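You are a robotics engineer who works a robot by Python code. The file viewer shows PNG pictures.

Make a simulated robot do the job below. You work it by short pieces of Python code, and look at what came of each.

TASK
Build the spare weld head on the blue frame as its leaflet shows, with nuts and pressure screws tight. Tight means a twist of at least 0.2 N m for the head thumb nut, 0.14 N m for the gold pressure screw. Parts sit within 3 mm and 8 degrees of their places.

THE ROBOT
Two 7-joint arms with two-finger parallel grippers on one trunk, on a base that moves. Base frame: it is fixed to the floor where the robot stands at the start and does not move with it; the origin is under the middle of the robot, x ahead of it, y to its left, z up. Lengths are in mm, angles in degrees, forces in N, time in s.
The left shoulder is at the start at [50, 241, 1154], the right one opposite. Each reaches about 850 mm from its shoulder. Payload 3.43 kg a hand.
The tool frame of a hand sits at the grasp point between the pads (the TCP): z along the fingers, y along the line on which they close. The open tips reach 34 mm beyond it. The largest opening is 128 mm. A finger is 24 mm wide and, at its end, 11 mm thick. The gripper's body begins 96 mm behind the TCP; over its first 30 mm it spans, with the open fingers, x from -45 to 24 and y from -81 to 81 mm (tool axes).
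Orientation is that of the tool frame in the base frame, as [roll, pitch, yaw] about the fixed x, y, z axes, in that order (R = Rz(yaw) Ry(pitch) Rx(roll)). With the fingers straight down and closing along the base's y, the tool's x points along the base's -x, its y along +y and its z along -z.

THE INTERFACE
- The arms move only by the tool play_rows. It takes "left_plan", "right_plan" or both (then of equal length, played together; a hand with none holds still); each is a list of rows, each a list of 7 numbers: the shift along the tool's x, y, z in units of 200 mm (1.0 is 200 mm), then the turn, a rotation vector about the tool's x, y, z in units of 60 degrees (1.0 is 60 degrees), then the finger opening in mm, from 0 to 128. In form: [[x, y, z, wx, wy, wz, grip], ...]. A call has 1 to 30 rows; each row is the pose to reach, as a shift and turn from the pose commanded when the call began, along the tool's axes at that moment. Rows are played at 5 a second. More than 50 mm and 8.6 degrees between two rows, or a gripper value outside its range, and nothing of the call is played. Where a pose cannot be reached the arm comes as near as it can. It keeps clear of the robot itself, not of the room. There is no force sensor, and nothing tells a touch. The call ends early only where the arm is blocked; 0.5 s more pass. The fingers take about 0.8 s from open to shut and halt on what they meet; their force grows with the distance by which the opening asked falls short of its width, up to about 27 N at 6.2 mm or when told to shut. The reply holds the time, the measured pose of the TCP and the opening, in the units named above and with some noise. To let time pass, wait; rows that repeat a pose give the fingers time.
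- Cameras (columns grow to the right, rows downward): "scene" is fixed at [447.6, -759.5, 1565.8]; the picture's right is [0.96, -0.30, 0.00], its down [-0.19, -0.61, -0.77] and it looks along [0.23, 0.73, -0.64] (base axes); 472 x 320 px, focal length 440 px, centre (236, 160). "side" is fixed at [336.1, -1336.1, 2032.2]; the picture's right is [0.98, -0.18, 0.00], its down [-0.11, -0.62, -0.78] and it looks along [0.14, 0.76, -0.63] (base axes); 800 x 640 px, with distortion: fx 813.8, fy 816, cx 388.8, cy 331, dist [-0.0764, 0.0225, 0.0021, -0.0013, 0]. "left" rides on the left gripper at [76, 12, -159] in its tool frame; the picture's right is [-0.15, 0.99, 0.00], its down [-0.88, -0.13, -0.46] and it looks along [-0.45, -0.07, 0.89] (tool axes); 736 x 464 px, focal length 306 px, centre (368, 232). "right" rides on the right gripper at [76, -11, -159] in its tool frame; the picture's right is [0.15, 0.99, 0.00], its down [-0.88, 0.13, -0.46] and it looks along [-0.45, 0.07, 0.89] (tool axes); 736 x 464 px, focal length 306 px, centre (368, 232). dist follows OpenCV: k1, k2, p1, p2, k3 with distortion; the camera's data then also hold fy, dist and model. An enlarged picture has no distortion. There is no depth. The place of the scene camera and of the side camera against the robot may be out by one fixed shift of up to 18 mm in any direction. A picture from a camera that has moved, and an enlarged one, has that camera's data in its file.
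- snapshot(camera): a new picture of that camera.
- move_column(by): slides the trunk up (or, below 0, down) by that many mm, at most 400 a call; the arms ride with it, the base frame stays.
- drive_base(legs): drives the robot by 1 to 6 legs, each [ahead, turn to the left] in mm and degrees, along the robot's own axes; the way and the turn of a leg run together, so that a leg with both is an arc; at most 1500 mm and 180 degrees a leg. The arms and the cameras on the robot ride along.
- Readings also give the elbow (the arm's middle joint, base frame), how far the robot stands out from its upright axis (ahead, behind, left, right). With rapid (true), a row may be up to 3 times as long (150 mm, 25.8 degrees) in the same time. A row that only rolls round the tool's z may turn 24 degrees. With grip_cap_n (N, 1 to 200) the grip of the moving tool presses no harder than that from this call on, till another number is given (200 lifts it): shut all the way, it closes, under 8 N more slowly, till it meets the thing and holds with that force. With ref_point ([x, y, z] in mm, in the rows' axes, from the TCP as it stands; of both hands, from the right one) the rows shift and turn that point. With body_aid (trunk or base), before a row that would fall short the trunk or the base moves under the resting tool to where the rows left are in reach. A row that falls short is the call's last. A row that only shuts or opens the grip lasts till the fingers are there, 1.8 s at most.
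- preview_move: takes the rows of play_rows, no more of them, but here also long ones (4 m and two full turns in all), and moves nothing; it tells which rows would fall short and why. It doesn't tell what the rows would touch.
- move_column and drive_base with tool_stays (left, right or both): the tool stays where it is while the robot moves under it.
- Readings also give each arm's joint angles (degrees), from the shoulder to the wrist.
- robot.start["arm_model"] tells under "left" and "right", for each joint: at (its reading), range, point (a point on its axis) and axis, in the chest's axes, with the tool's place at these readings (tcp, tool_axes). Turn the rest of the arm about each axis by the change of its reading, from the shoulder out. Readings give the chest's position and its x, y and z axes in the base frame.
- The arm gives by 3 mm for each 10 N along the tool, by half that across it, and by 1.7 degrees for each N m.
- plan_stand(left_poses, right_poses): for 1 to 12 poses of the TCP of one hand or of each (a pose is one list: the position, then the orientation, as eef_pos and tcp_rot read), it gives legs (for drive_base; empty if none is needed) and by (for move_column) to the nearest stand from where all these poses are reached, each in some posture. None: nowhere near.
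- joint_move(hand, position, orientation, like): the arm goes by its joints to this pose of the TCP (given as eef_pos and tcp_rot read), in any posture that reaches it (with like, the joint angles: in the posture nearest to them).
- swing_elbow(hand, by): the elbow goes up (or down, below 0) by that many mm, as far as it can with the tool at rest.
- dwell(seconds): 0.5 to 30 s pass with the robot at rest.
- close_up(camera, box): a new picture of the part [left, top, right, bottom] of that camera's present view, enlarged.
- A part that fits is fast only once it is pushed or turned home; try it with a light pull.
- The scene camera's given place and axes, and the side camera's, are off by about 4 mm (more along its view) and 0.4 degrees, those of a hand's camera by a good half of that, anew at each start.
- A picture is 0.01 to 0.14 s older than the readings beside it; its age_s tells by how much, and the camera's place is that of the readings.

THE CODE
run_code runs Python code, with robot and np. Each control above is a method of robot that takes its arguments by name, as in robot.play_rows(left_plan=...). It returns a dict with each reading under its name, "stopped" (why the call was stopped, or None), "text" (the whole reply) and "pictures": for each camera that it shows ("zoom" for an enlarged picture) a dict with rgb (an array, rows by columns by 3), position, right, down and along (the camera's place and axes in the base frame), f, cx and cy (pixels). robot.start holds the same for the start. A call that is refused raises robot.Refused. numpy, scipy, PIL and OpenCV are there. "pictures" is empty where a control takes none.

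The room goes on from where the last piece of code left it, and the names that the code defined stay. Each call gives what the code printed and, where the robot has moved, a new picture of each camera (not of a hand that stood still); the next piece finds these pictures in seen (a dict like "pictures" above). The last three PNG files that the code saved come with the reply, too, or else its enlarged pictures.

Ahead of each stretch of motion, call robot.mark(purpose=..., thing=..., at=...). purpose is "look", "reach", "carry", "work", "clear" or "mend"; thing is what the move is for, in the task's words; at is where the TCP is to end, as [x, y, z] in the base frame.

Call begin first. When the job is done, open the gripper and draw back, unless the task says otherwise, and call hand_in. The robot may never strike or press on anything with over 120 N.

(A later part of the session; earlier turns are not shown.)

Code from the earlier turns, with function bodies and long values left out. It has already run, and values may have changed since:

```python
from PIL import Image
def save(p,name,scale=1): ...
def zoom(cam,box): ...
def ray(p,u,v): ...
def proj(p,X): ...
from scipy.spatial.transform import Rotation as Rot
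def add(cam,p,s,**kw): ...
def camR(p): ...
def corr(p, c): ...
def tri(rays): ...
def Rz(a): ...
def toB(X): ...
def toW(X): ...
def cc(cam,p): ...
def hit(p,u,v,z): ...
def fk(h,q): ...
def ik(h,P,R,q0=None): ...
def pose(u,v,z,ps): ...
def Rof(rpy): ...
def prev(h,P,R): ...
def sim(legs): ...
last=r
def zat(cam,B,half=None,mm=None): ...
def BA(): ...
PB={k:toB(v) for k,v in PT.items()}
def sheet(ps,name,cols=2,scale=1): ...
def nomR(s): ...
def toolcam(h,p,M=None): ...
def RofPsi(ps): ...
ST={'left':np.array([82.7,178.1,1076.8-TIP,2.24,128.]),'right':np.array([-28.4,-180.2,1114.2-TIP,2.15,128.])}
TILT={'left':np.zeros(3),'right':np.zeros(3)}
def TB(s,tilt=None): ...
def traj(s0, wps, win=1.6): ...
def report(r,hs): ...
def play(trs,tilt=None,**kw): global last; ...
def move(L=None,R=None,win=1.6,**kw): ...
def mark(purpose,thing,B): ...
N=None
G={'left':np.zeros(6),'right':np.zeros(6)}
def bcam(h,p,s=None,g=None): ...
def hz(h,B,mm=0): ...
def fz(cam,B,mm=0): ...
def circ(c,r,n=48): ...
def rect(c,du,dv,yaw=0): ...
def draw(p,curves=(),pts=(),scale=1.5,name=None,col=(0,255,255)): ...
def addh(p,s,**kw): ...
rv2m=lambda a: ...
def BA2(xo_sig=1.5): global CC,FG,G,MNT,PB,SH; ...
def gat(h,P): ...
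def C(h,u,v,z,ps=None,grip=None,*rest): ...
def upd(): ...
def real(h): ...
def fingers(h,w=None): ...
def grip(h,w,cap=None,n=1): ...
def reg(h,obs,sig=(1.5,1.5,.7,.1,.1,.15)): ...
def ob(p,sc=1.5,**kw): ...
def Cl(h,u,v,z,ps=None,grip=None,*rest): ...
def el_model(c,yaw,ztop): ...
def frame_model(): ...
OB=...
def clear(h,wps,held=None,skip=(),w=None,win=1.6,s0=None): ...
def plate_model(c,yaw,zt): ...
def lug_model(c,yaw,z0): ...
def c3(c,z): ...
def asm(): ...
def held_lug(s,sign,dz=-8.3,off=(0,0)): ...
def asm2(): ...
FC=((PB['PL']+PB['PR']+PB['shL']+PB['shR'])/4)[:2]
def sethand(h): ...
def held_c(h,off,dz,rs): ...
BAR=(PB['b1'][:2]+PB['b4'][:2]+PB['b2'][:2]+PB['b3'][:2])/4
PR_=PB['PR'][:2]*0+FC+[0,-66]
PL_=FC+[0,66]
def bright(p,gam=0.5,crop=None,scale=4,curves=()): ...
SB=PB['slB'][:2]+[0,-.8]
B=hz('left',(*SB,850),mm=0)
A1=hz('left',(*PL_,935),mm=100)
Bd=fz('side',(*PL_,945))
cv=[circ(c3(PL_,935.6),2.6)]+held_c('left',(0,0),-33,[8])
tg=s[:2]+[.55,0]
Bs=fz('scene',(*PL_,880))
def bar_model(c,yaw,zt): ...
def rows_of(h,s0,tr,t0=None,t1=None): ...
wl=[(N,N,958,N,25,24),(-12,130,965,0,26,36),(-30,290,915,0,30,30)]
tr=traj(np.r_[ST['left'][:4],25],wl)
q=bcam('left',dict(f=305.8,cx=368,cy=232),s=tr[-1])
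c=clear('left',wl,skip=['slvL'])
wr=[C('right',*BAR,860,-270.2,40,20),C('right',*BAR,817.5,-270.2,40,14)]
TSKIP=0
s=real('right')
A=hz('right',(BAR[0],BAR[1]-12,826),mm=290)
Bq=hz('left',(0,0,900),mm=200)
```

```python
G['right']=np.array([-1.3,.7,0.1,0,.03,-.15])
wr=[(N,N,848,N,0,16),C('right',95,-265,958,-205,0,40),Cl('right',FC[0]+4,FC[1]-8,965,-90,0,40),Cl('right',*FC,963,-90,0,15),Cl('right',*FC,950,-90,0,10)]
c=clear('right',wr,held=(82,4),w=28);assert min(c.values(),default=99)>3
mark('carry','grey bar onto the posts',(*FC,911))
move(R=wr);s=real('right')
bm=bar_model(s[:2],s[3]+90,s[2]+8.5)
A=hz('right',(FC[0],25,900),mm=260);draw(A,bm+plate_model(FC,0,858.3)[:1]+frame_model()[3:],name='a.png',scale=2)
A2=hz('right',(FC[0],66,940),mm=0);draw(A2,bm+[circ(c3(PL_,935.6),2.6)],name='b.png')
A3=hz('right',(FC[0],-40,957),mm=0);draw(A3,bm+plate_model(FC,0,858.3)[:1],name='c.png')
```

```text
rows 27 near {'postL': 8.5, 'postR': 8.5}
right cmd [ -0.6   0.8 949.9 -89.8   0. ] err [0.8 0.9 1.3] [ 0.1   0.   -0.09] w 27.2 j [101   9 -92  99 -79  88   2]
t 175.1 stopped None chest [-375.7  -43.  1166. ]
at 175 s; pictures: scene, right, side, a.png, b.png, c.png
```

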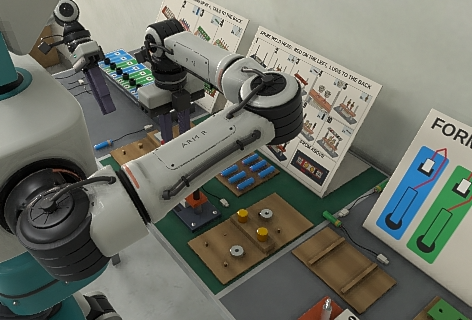

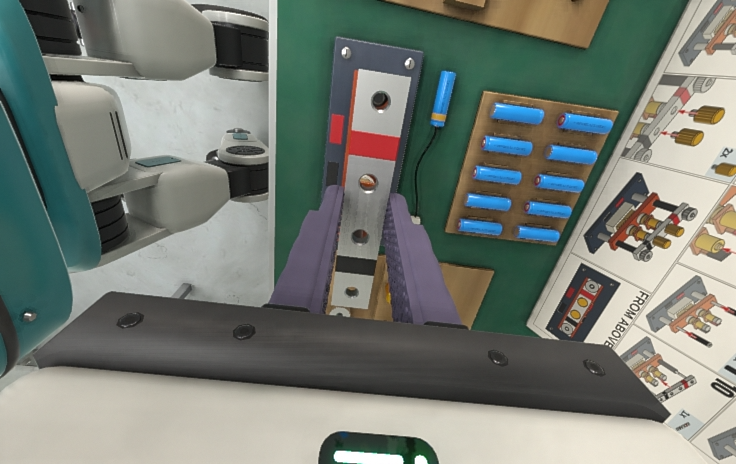

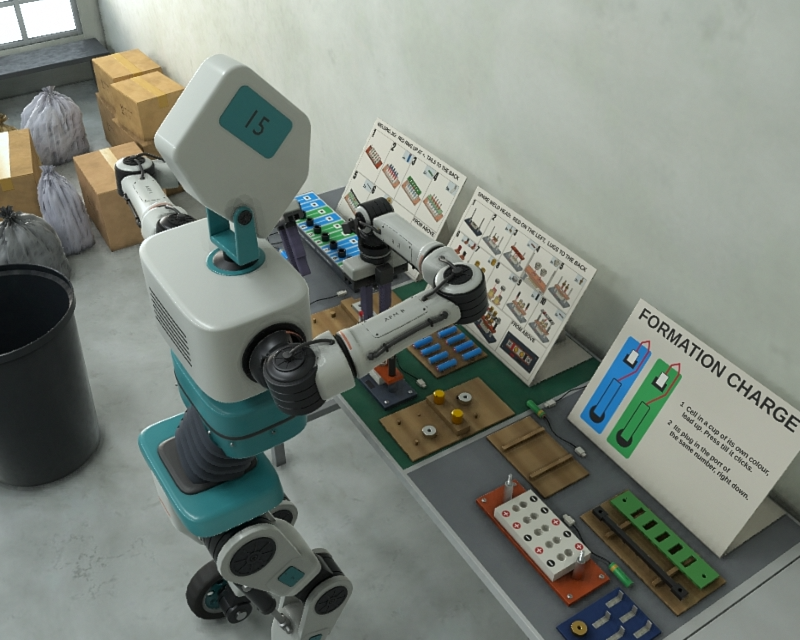

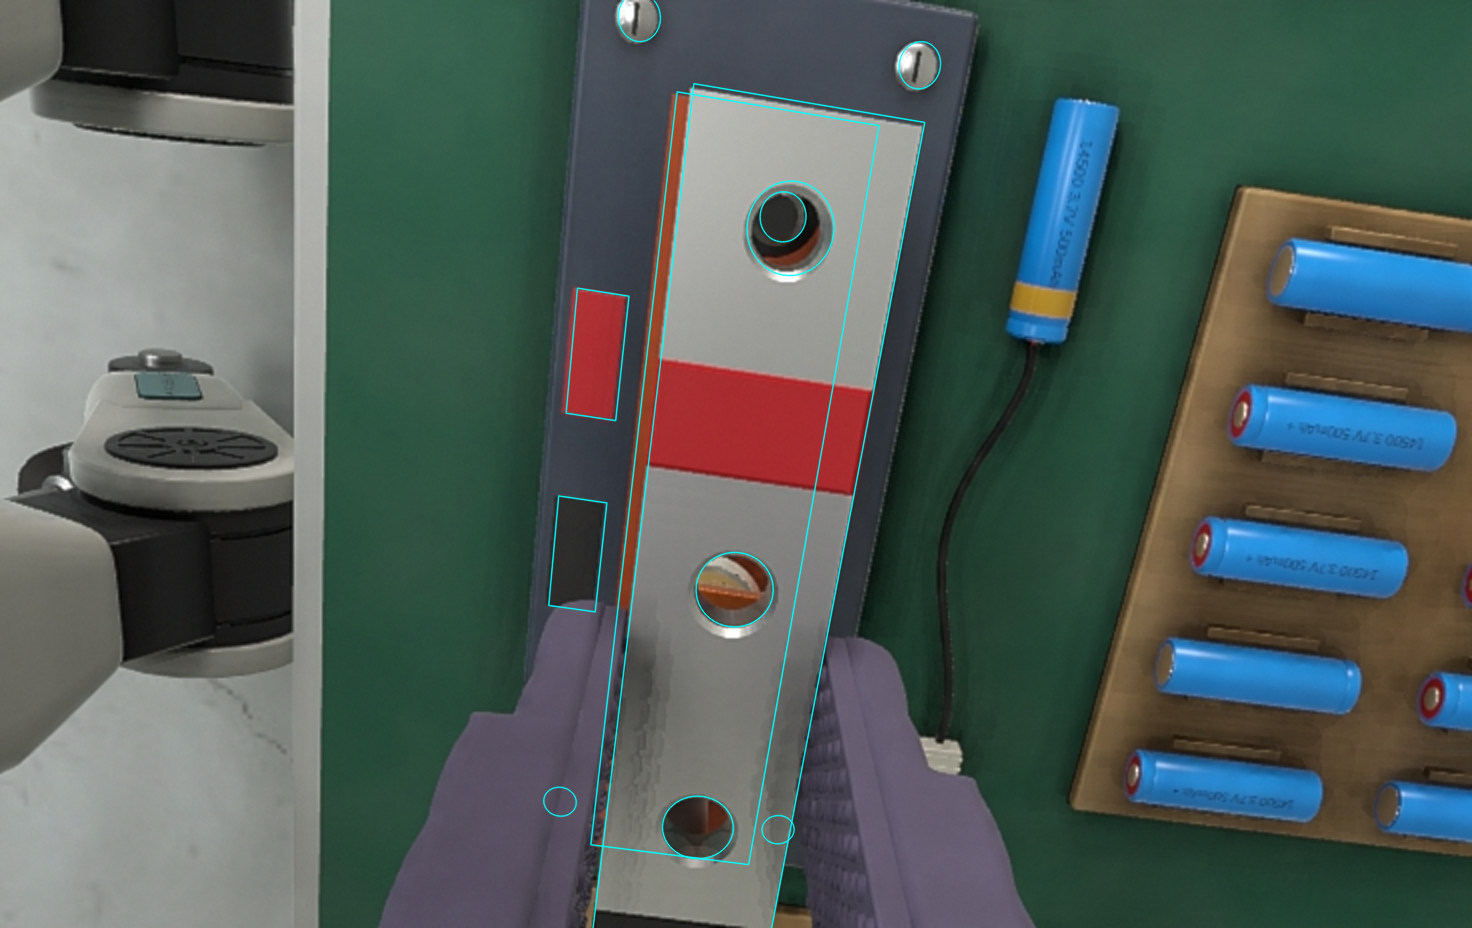

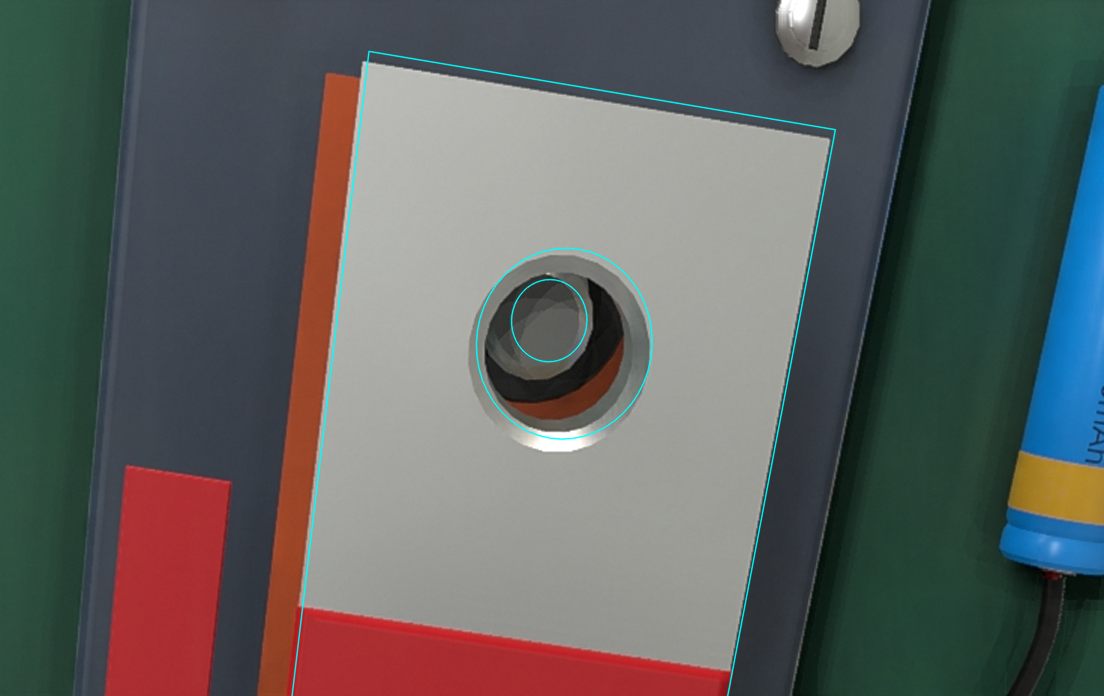

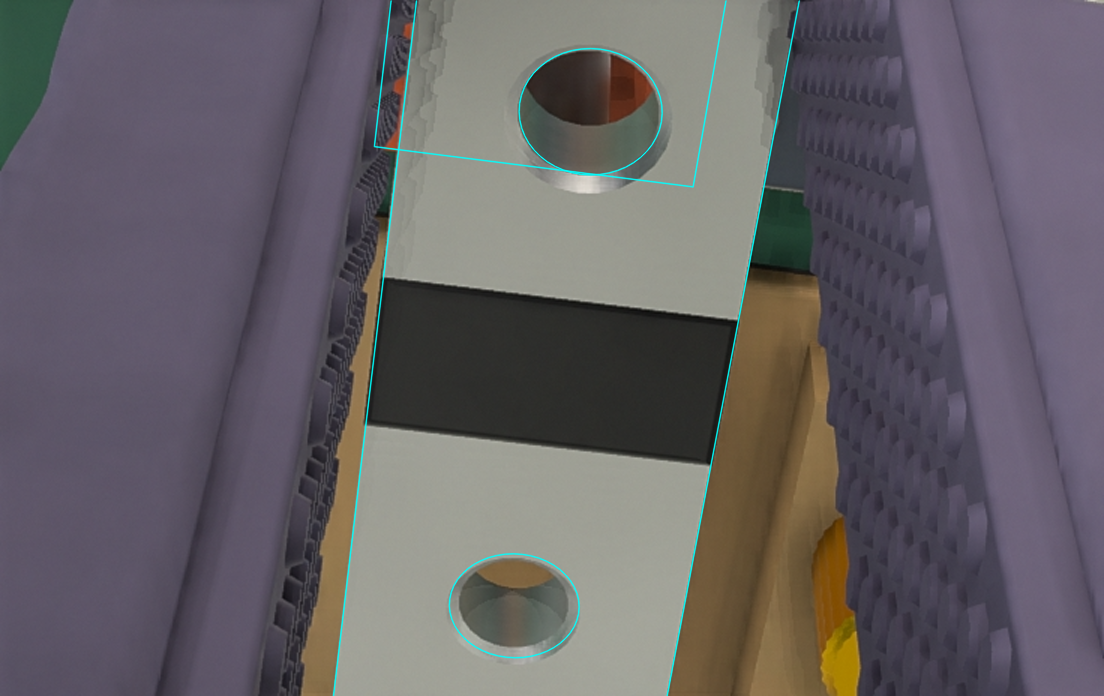

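```python
tg=s[:2]+[-.5,.55]
move(R=[Cl('right',*tg,944,N,0,5),Cl('right',*tg,928,N,0,7),Cl('right',*tg,910,N,0,7)]);s=real('right')
A=hz('right',(FC[0],15,900),mm=260);draw(A,bar_model(FC,0,919.5)+frame_model()[3:],name='a.png',scale=1.5)
Bq=hz('left',(0,30,910),mm=0);draw(Bq,bar_model(FC,0,919.5)[:1]+[circ(c3(PL_,935.6),2.6)],name='c.png')
```

```text
right cmd [ -1.1   1.3 909.9 -89.8   0. ] err [-0.3 -0.3  0.7] [-0.    0.   -0.19] w 27.2 j [ 98   9 -96 100 -83  84   2]
t 176.9 stopped None chest [-375.8  -42.9 1166. ]
at 177 s; pictures: scene, right, side, a.png, c.png
```

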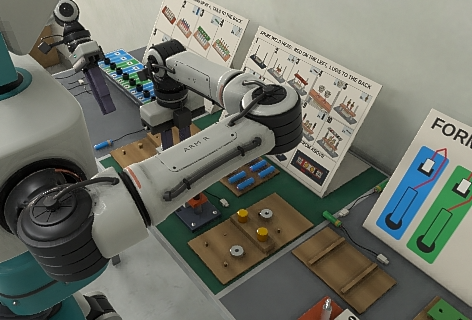

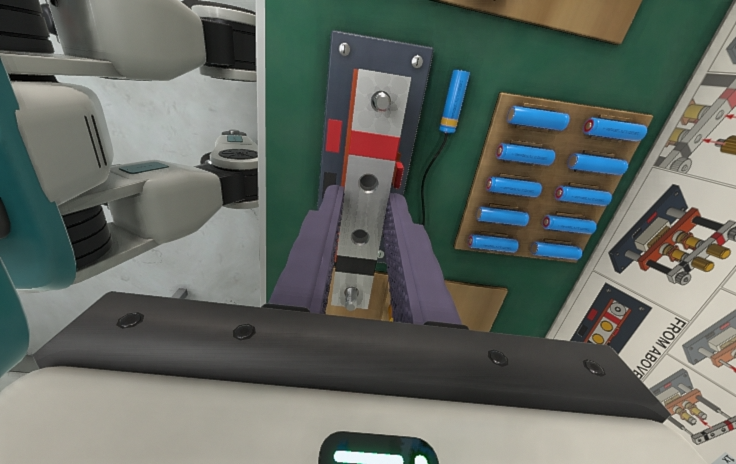

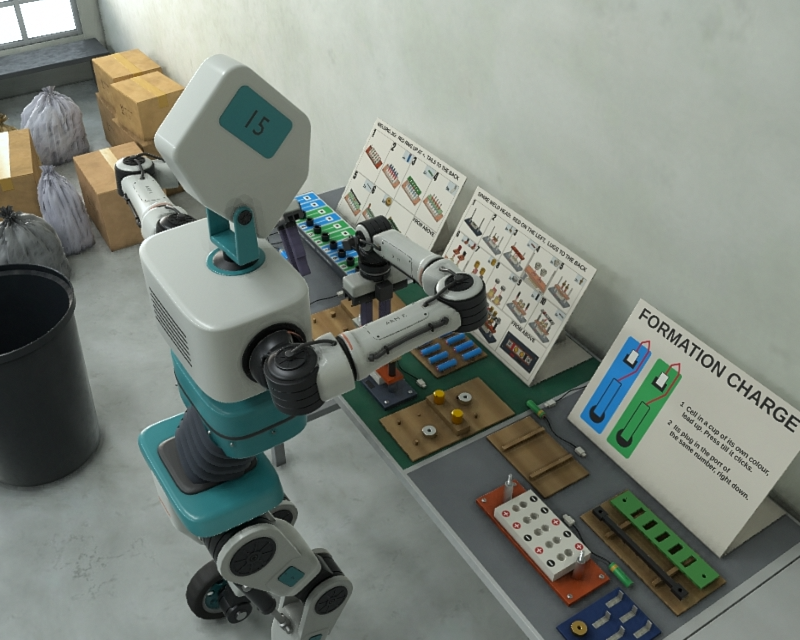

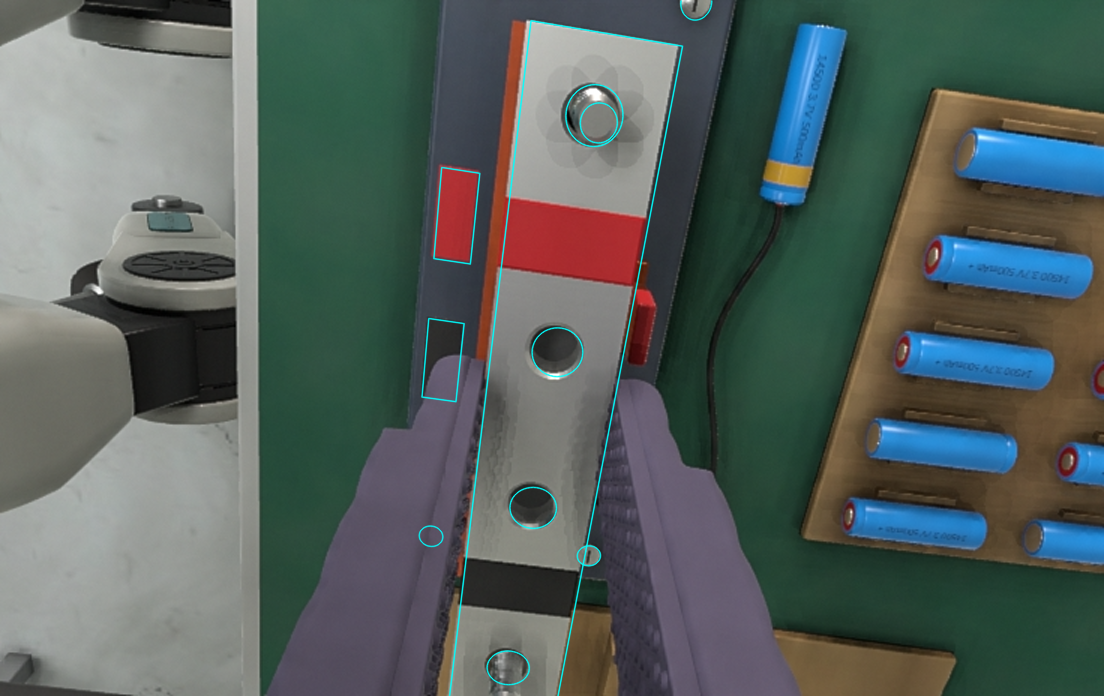

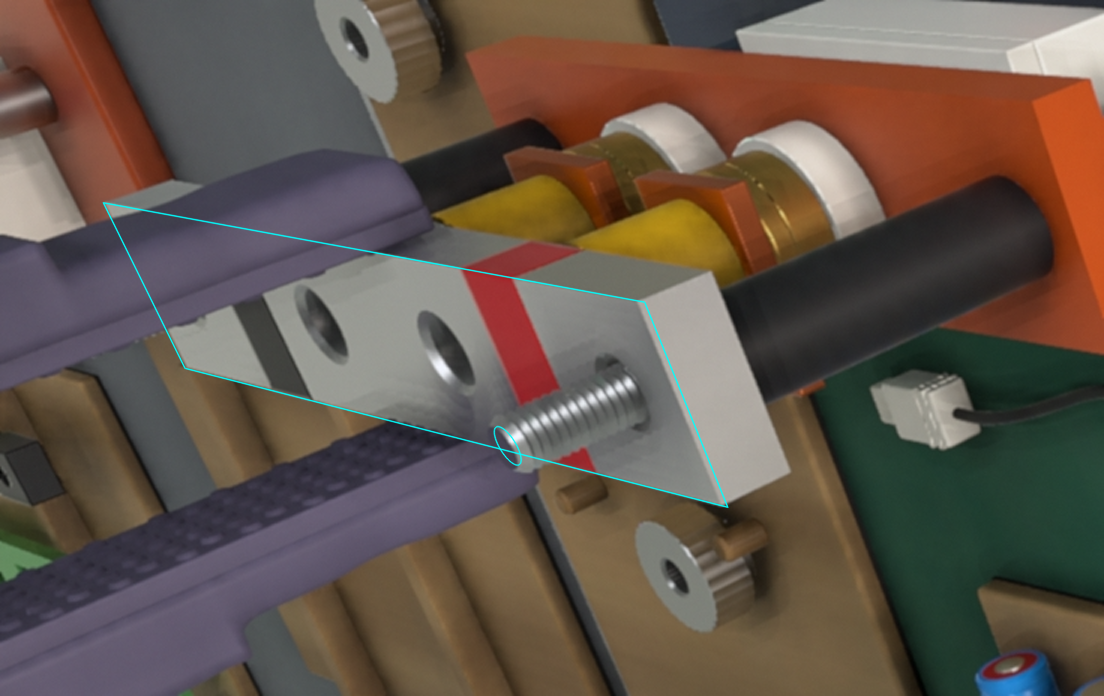

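```python
mark('clear','grey bar',(*FC,945))
grip('right',38)
for k in('pinL','pinR','flL','flR','tabL','tabR','sprL','sprR','capL','capR','slvL','slvR','bushL','bushR','plate'): OB.pop(k,None)
for i,v in enumerate(np.linspace(-70,70,11)): OB['bar%d'%i]=(FC[0],FC[1]+v,14.5,919)
OB['postL']=(*PL_,4,936);OB['postR']=(*PR_,4,936)
P=PB['nutA'][:2]
mark('reach','first thumb nut',(*P,812))
wr=[(N,N,950,N,38,20),C('right',-4,-120,955,-50,38,40),C('right',-4,-205,880,-12,38,40),C('right',*P,845,-5,38,25),C('right',*P,812.3,-5,38,13)]
c=clear('right',wr,skip=['nutA']);assert min(c.values(),default=99)>3
move(R=wr);grip('right',0,26);sethand('right');s=real('right');OB.pop('nutA')
K=hz('right',(*P,820),mm=0);draw(K,held_c('right',(0,0),9,[14,4.8]),name='a.png')
Bq=hz('left',(0,30,910),mm=0);draw(Bq,bar_model(FC,0,919.5)[:1]+[circ(c3(PL_,935.6),2.6)],name='c.png')
```

```text
right cmd [ -1.1   1.3 909.9 -89.8  38. ] err [-0.3 -0.3  0.7] [-0.    0.   -0.19] w 38.4 j [ 98   9 -96 100 -83  84   2]
t 177.7 stopped None chest [-375.8  -42.9 1166. ]
rows 17 near {'bar3': 10.1, 'bar4': 4.2, 'bar5': 4.0, 'bar6': 4.0, 'bar7': 9.6}
right cmd [  -2.9 -215.1  812.2   -5.    38. ] err [ 0.3  0.8 -0.4] [ 0.2  -0.02 -0.07] w 38.4 j [  85   49 -101  122 -101   79  -98]
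t 181.4 stopped None chest [-375.   -44.5 1165.2]
right cmd [  -2.9 -215.1  812.2   -5.     0. ] err [ 0.4  0.6 -0.4] [ 0.2  -0.02 -0.07] w 26.8 j [  85   49 -101  122 -101   79  -98]
t 182.2 stopped None chest [-375.   -44.5 1165.2]
at 182 s; pictures: scene, right, side, a.png, c.png
```

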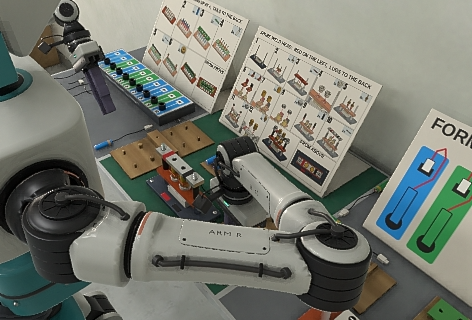

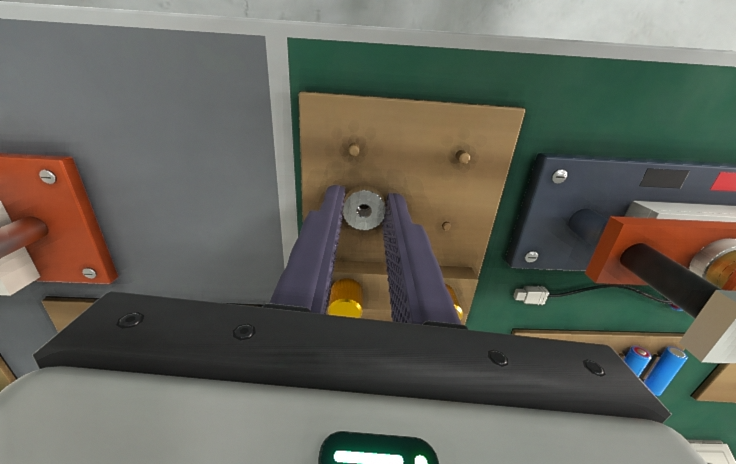

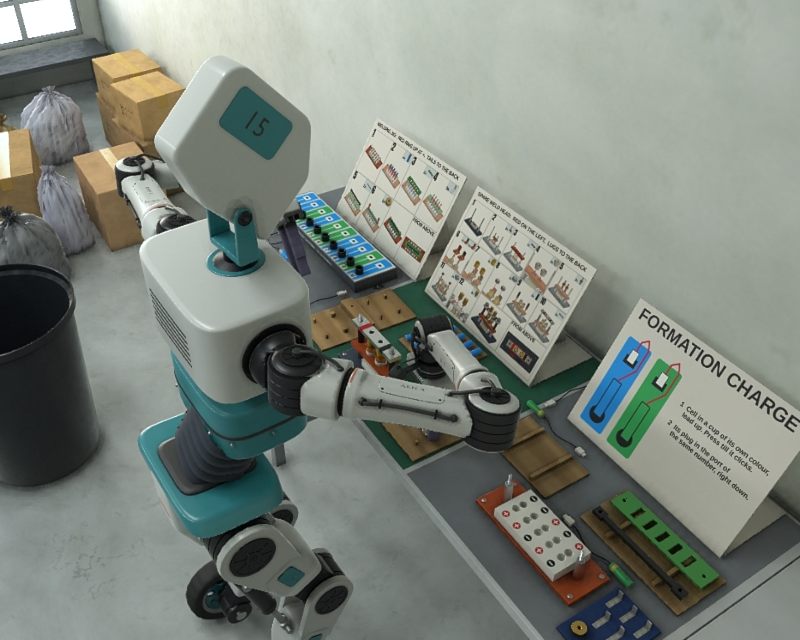

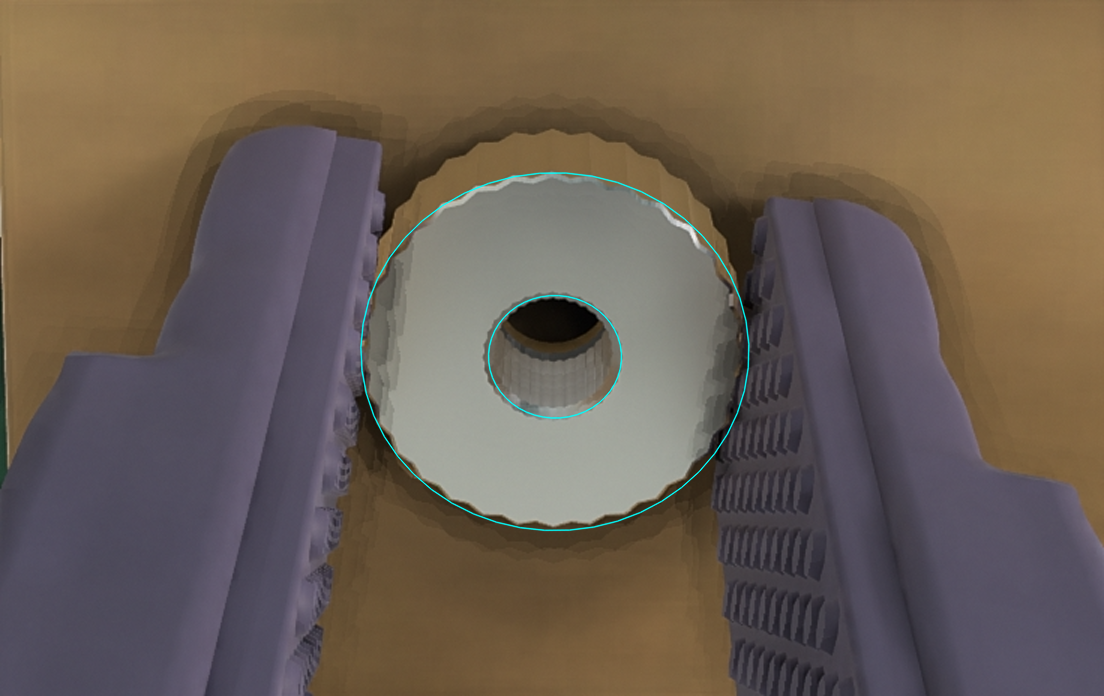

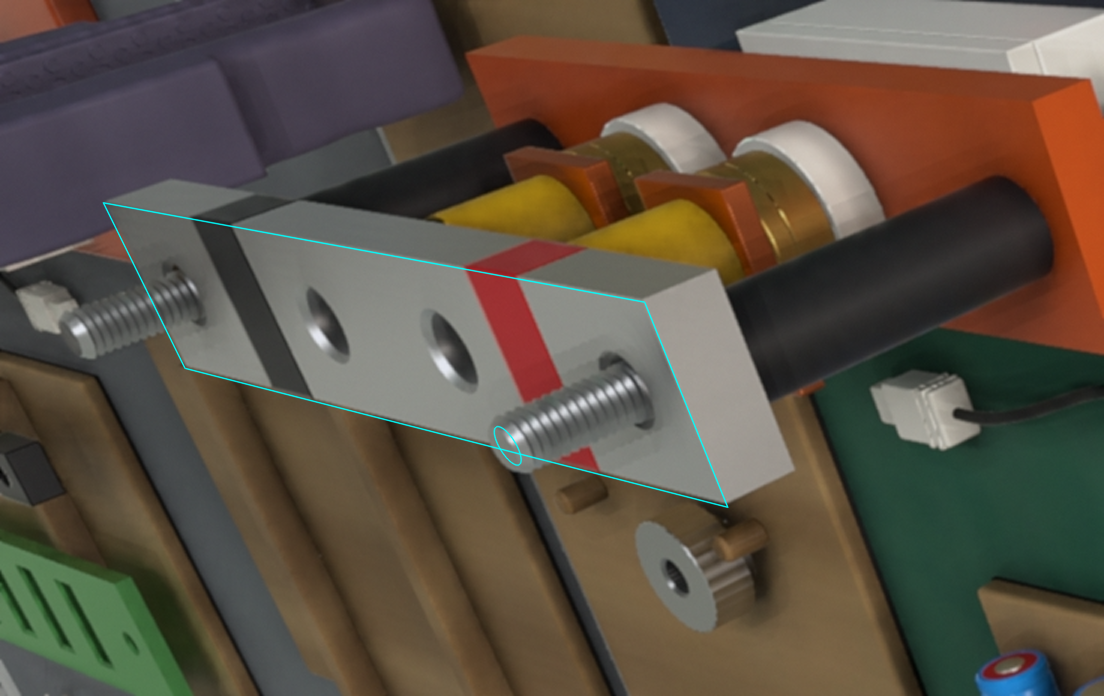

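```python
G['right']=np.array([-1.1,.5,0.2,0,.03,-.1])
wr=[(N,N,835,N,0,16),C('right',-4,-150,950,40,0,40),Cl('right',*PR_,962,74,0,30),Cl('right',*PR_,948,74,0,10)]
c=clear('right',wr,held=(14,6),w=27);assert min(c.values(),default=99)>3
mark('carry','first thumb nut onto the right post',(*PR_,940))
move(R=wr);s=real('right');print(last['text'])
A=hz('right',(FC[0],-55,930),mm=120);draw(A,bar_model(FC,0,918.8)+frame_model()[7:]+held_c('right',(0,0),9,[14,4.8])+[circ(c3(PR_,934),4)],name='a.png')
sethand('left');Bq=hz('left',(*PR_,940),mm=0);cv=[circ(c3(PR_,935.6),2.6)]+held_c('right',(0,0),9,[14])+held_c('right',(0,0),-5.5,[9]);Image.fromarray(bright(Bq,.9,(218,112,518,352),4,cv)).save('c.png')
```

```text
rows 14 near {'postR': 5.9}
right cmd [ -0.8 -65.  947.8  74.1   0. ] err [-1.   0.2 -0.5] [ 0.29 -0.08 -0.14] w 26.7 j [  98   21  -88  109  -82   92 -164]
t 185.5 stopped None chest [-375.4  -43.9 1162.3]
time: 185.5
left_eef_pos: [407.6, 294.0, 943.5]
left_tcp_rot: [-144.9, 0.2, -158.4]
left_gripper_width: 29.8
left_joint angles: [76.1, 89.6, -80.8, 107.8, 122.8, -77.0, 10.6]
left_elbow: [62.8, 371.0, 1158.2]
right_eef_pos: [571.3, -44.8, 981.3]
right_tcp_rot: [-180.0, 0.3, -84.6]
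right_gripper_width: 26.7
right_joint angles: [97.8, 21.4, -87.9, 109.4, -81.7, 92.0, -163.5]
right_elbow: [664.1, -330.2, 1200.7]
right joints allow a turn about the tool's z of: [360.0, 0.0]
trunk travel left (down, up): [-336.0, 65.0]
robot x, y, heading: [215.0, -160.0, 24.0]
stands out: [442.0, 280.0, 607.0, 389.0]
chest position: [215.9, -161.7, 1162.3]
chest axes: [[0.916, 0.4012, 0.0], [-0.4012, 0.916, 0.0], [0.0001, 0.0, 1.0]]
at 185 s; pictures: scene, right, side, a.png, c.png
```

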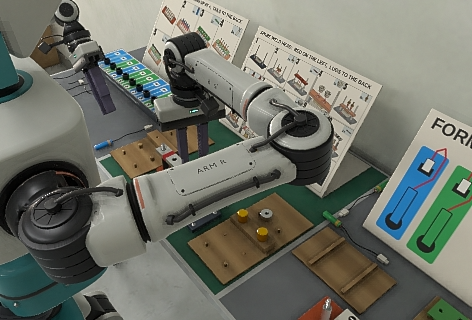

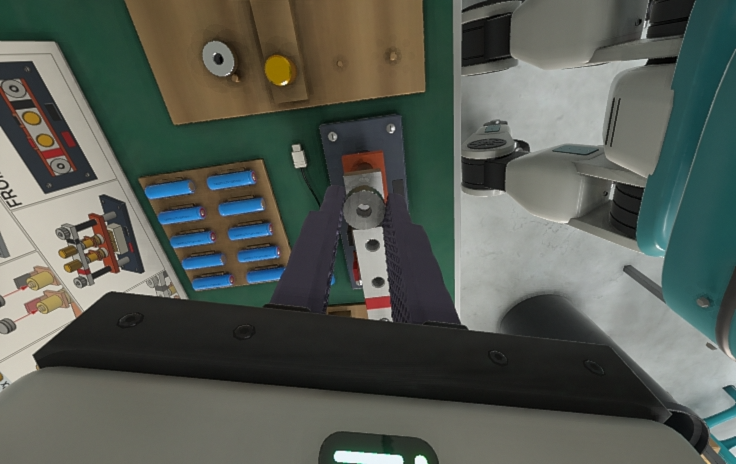

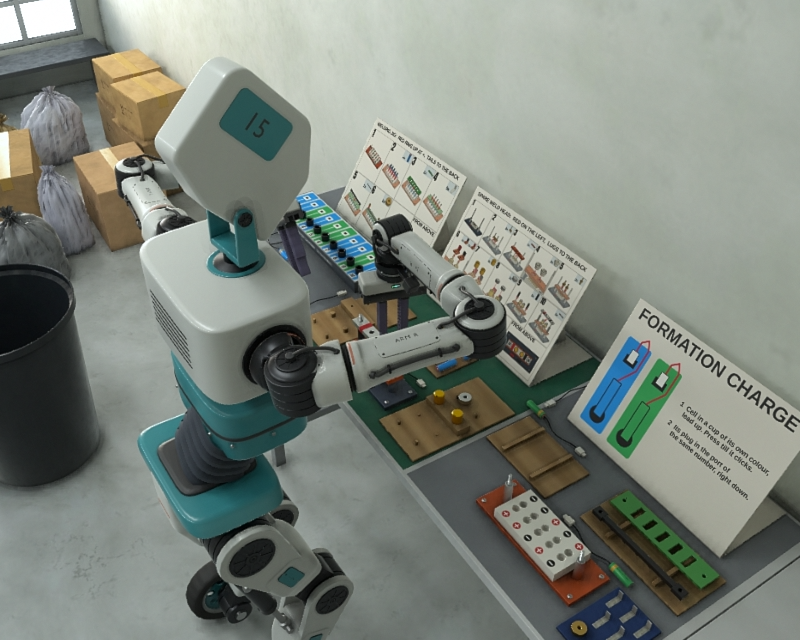

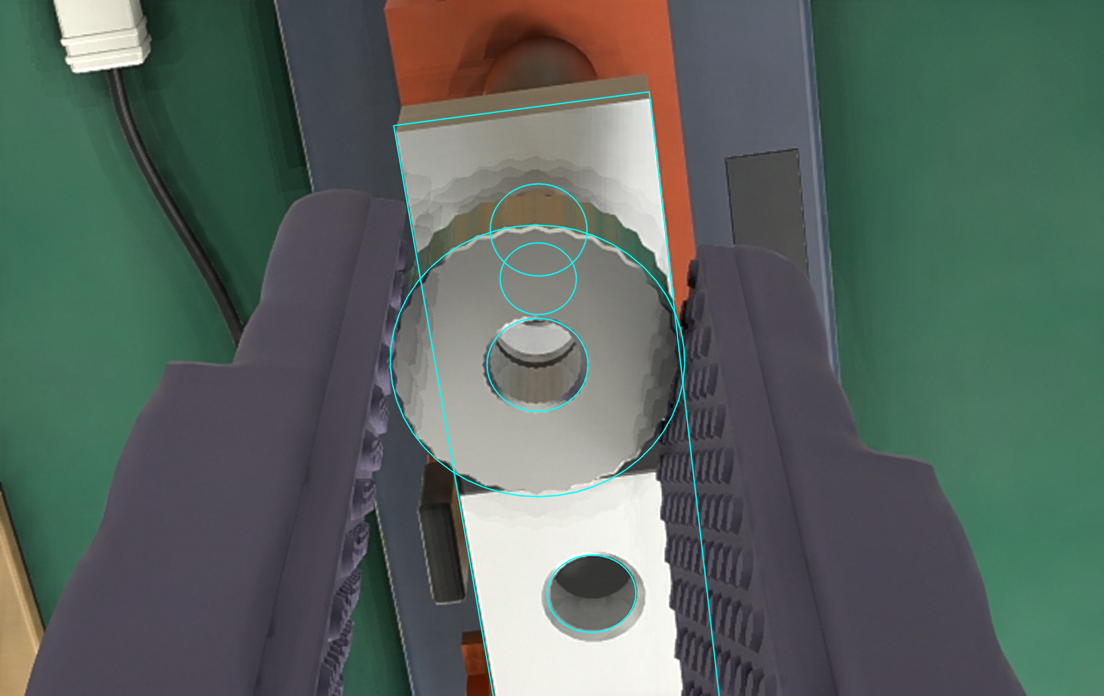

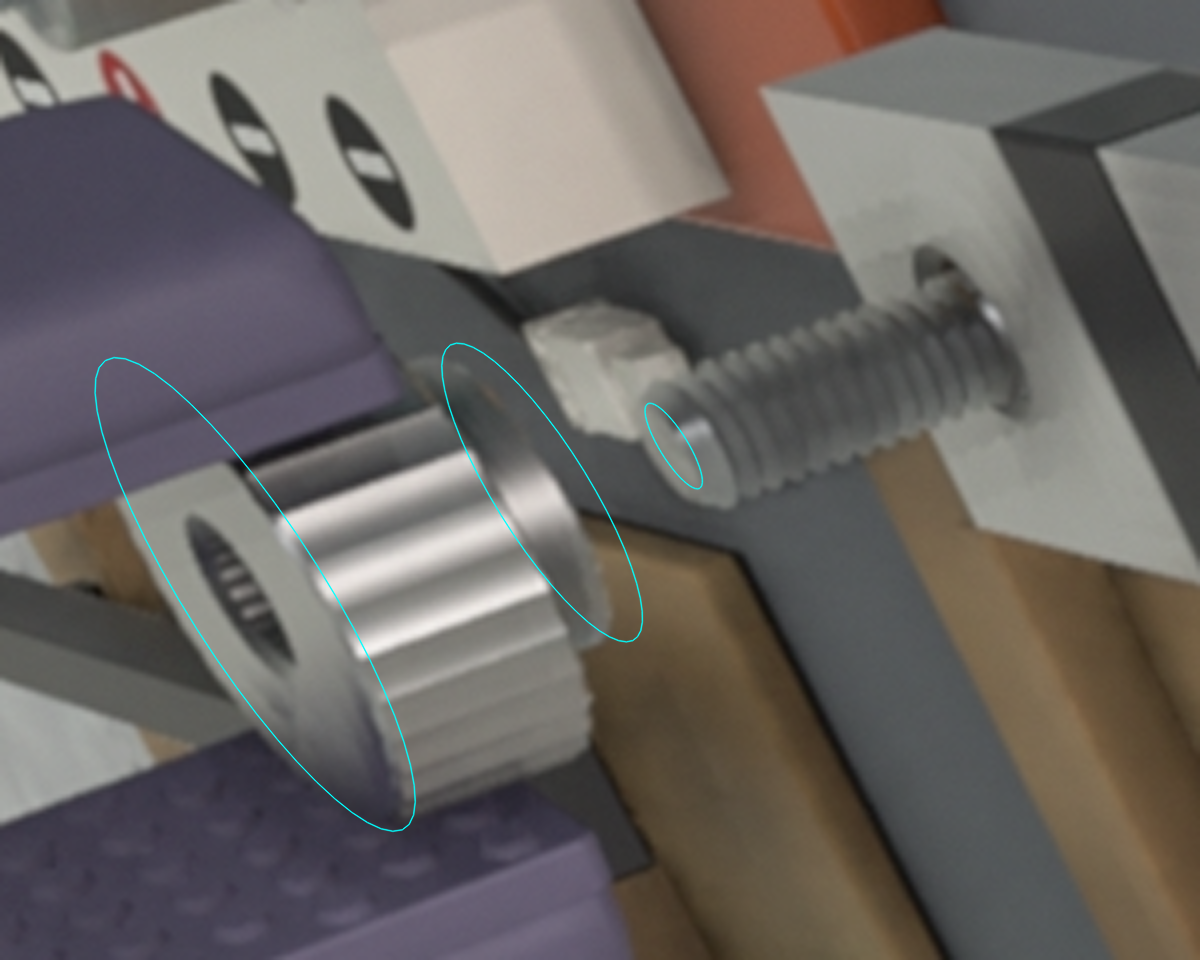

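```python
sethand('left')
pl=hz('left',(*PR_,936)); pr=hz('right',(*PR_,940),mm=90)
print(real('right'),PR_)
draw(pl,scale=1.5,name='a.png');draw(pr,scale=1.5,name='b.png');
```

```text
[ -1.86 -64.53 948.    74.  ] [ -1.86 -64.53]
at 185 s; pictures: a.png, b.png
```

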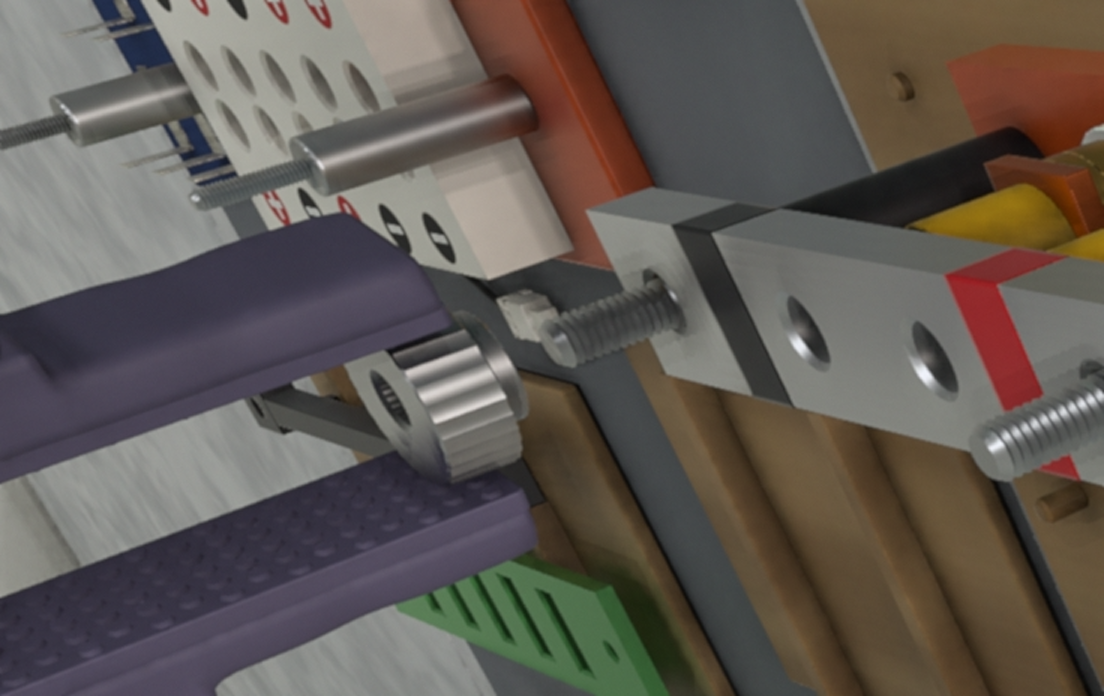

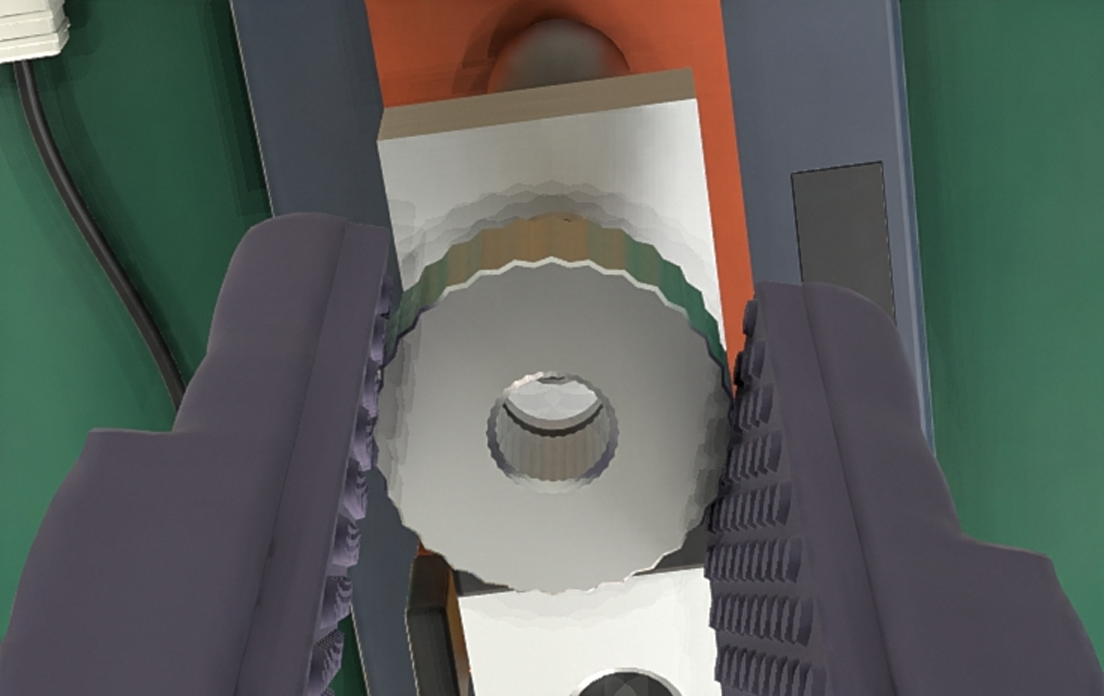

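```python
mark('carry','first head thumb nut',(*PR_,938.5))
move(R=[Cl('right',PR_[0],PR_[1]+0.2,938.5,None,None,4)],win=1.0)
pl=hz('left',(*PR_,936)); pr=hz('right',(*PR_,935),mm=90)
cv=held_c('right',(0,0),9,[14,5])+held_c('right',(0,0),-5,[9])+[circ([*PR_,935.6],4)]
draw(pl,cv,scale=1.5,name='a.png');draw(pr,cv,scale=1.5,name='b.png');
```

```text
right cmd [ -0.8 -64.8 938.3  74.1   0. ] err [ 0.7 -1.2  0.4] [ 0.19 -0.06 -0.14] w 26.7 j [  97   21  -89  109  -83   91 -163]
t 186.5 stopped None chest [-375.5  -43.8 1162.3]
at 187 s; pictures: scene, right, side, a.png, b.png
```

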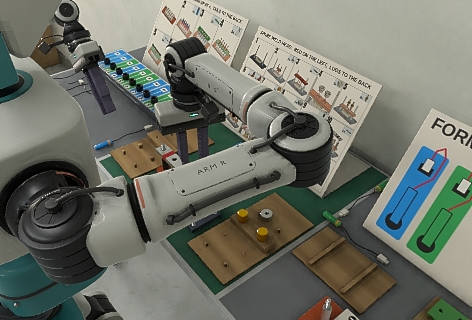

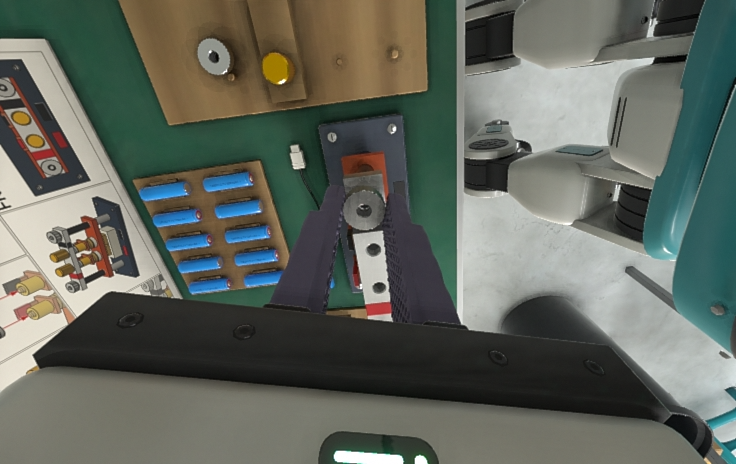

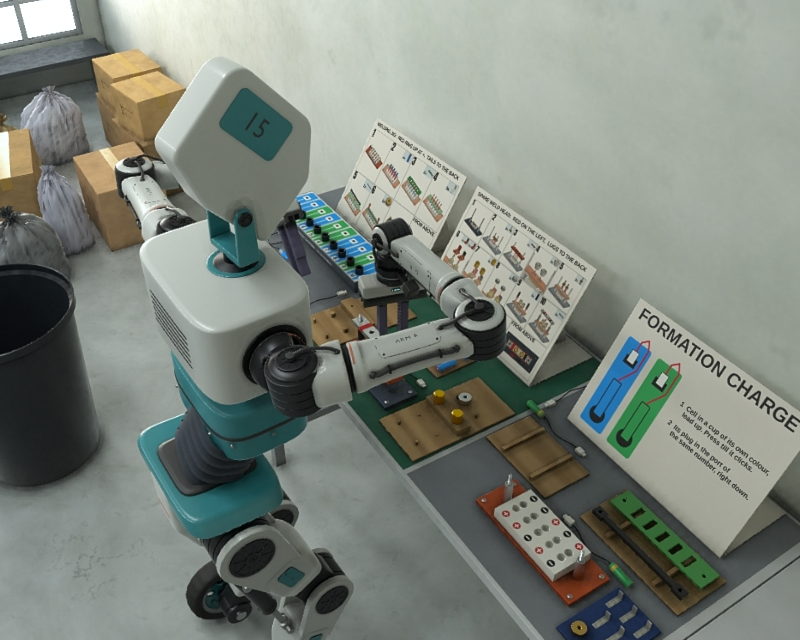

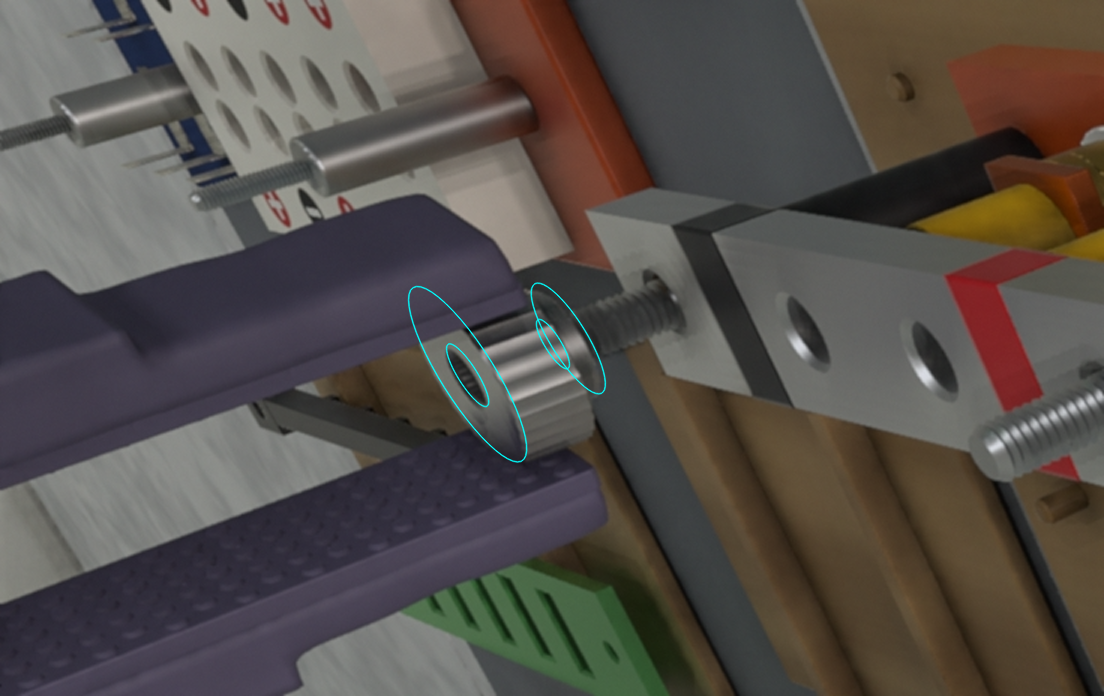

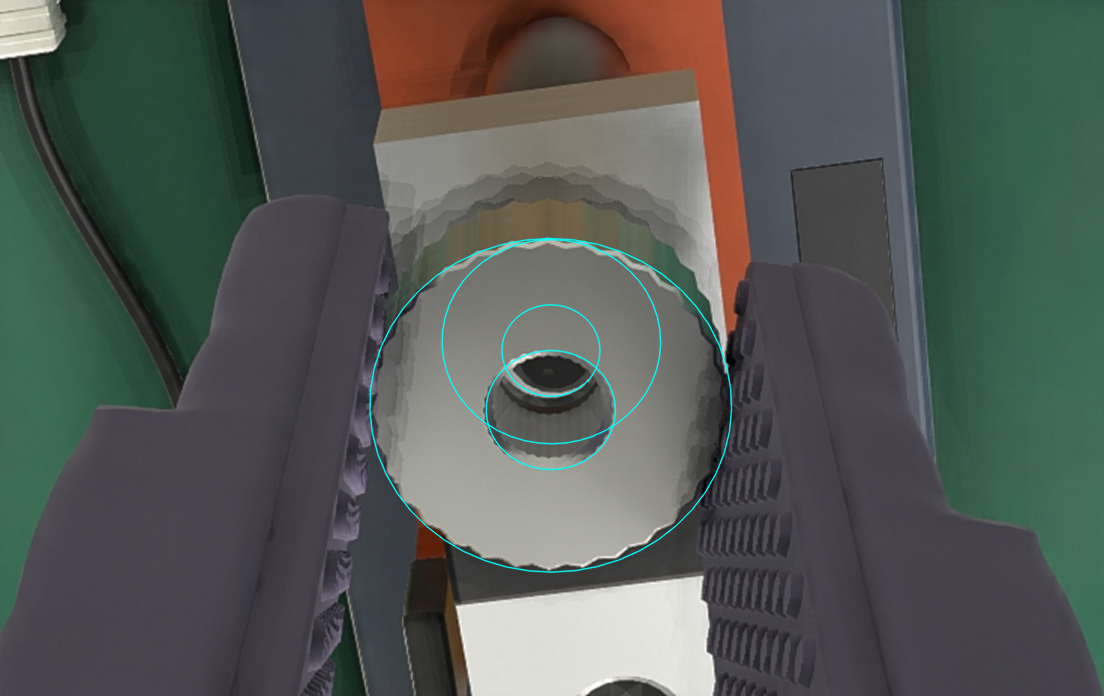

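```python
pl0=pl
mark('carry','first head thumb nut',(*PR_,934))
move(R=[Cl('right',PR_[0],PR_[1]+0.2,934,None,None,3)],win=0.8)
pl=hz('left',(*PR_,936)); pr=hz('right',(*PR_,935),mm=90)
cv=held_c('right',(0,0),9,[14,5])+held_c('right',(0,0),-5,[9])+[circ([*PR_,935.6],4)]
draw(pl,cv,scale=1.5,name='a.png');draw(pr,cv,scale=1.5,name='b.png');
```

```text
right cmd [ -0.8 -64.8 933.8  74.1   0. ] err [-0.4 -1.2  0.8] [ 0.19 -0.06 -0.14] w 26.7 j [  96   21  -89  110  -83   91 -163]
t 187.3 stopped None chest [-375.5  -43.8 1162.3]
at 187 s; pictures: scene, right, side, a.png, b.png
```

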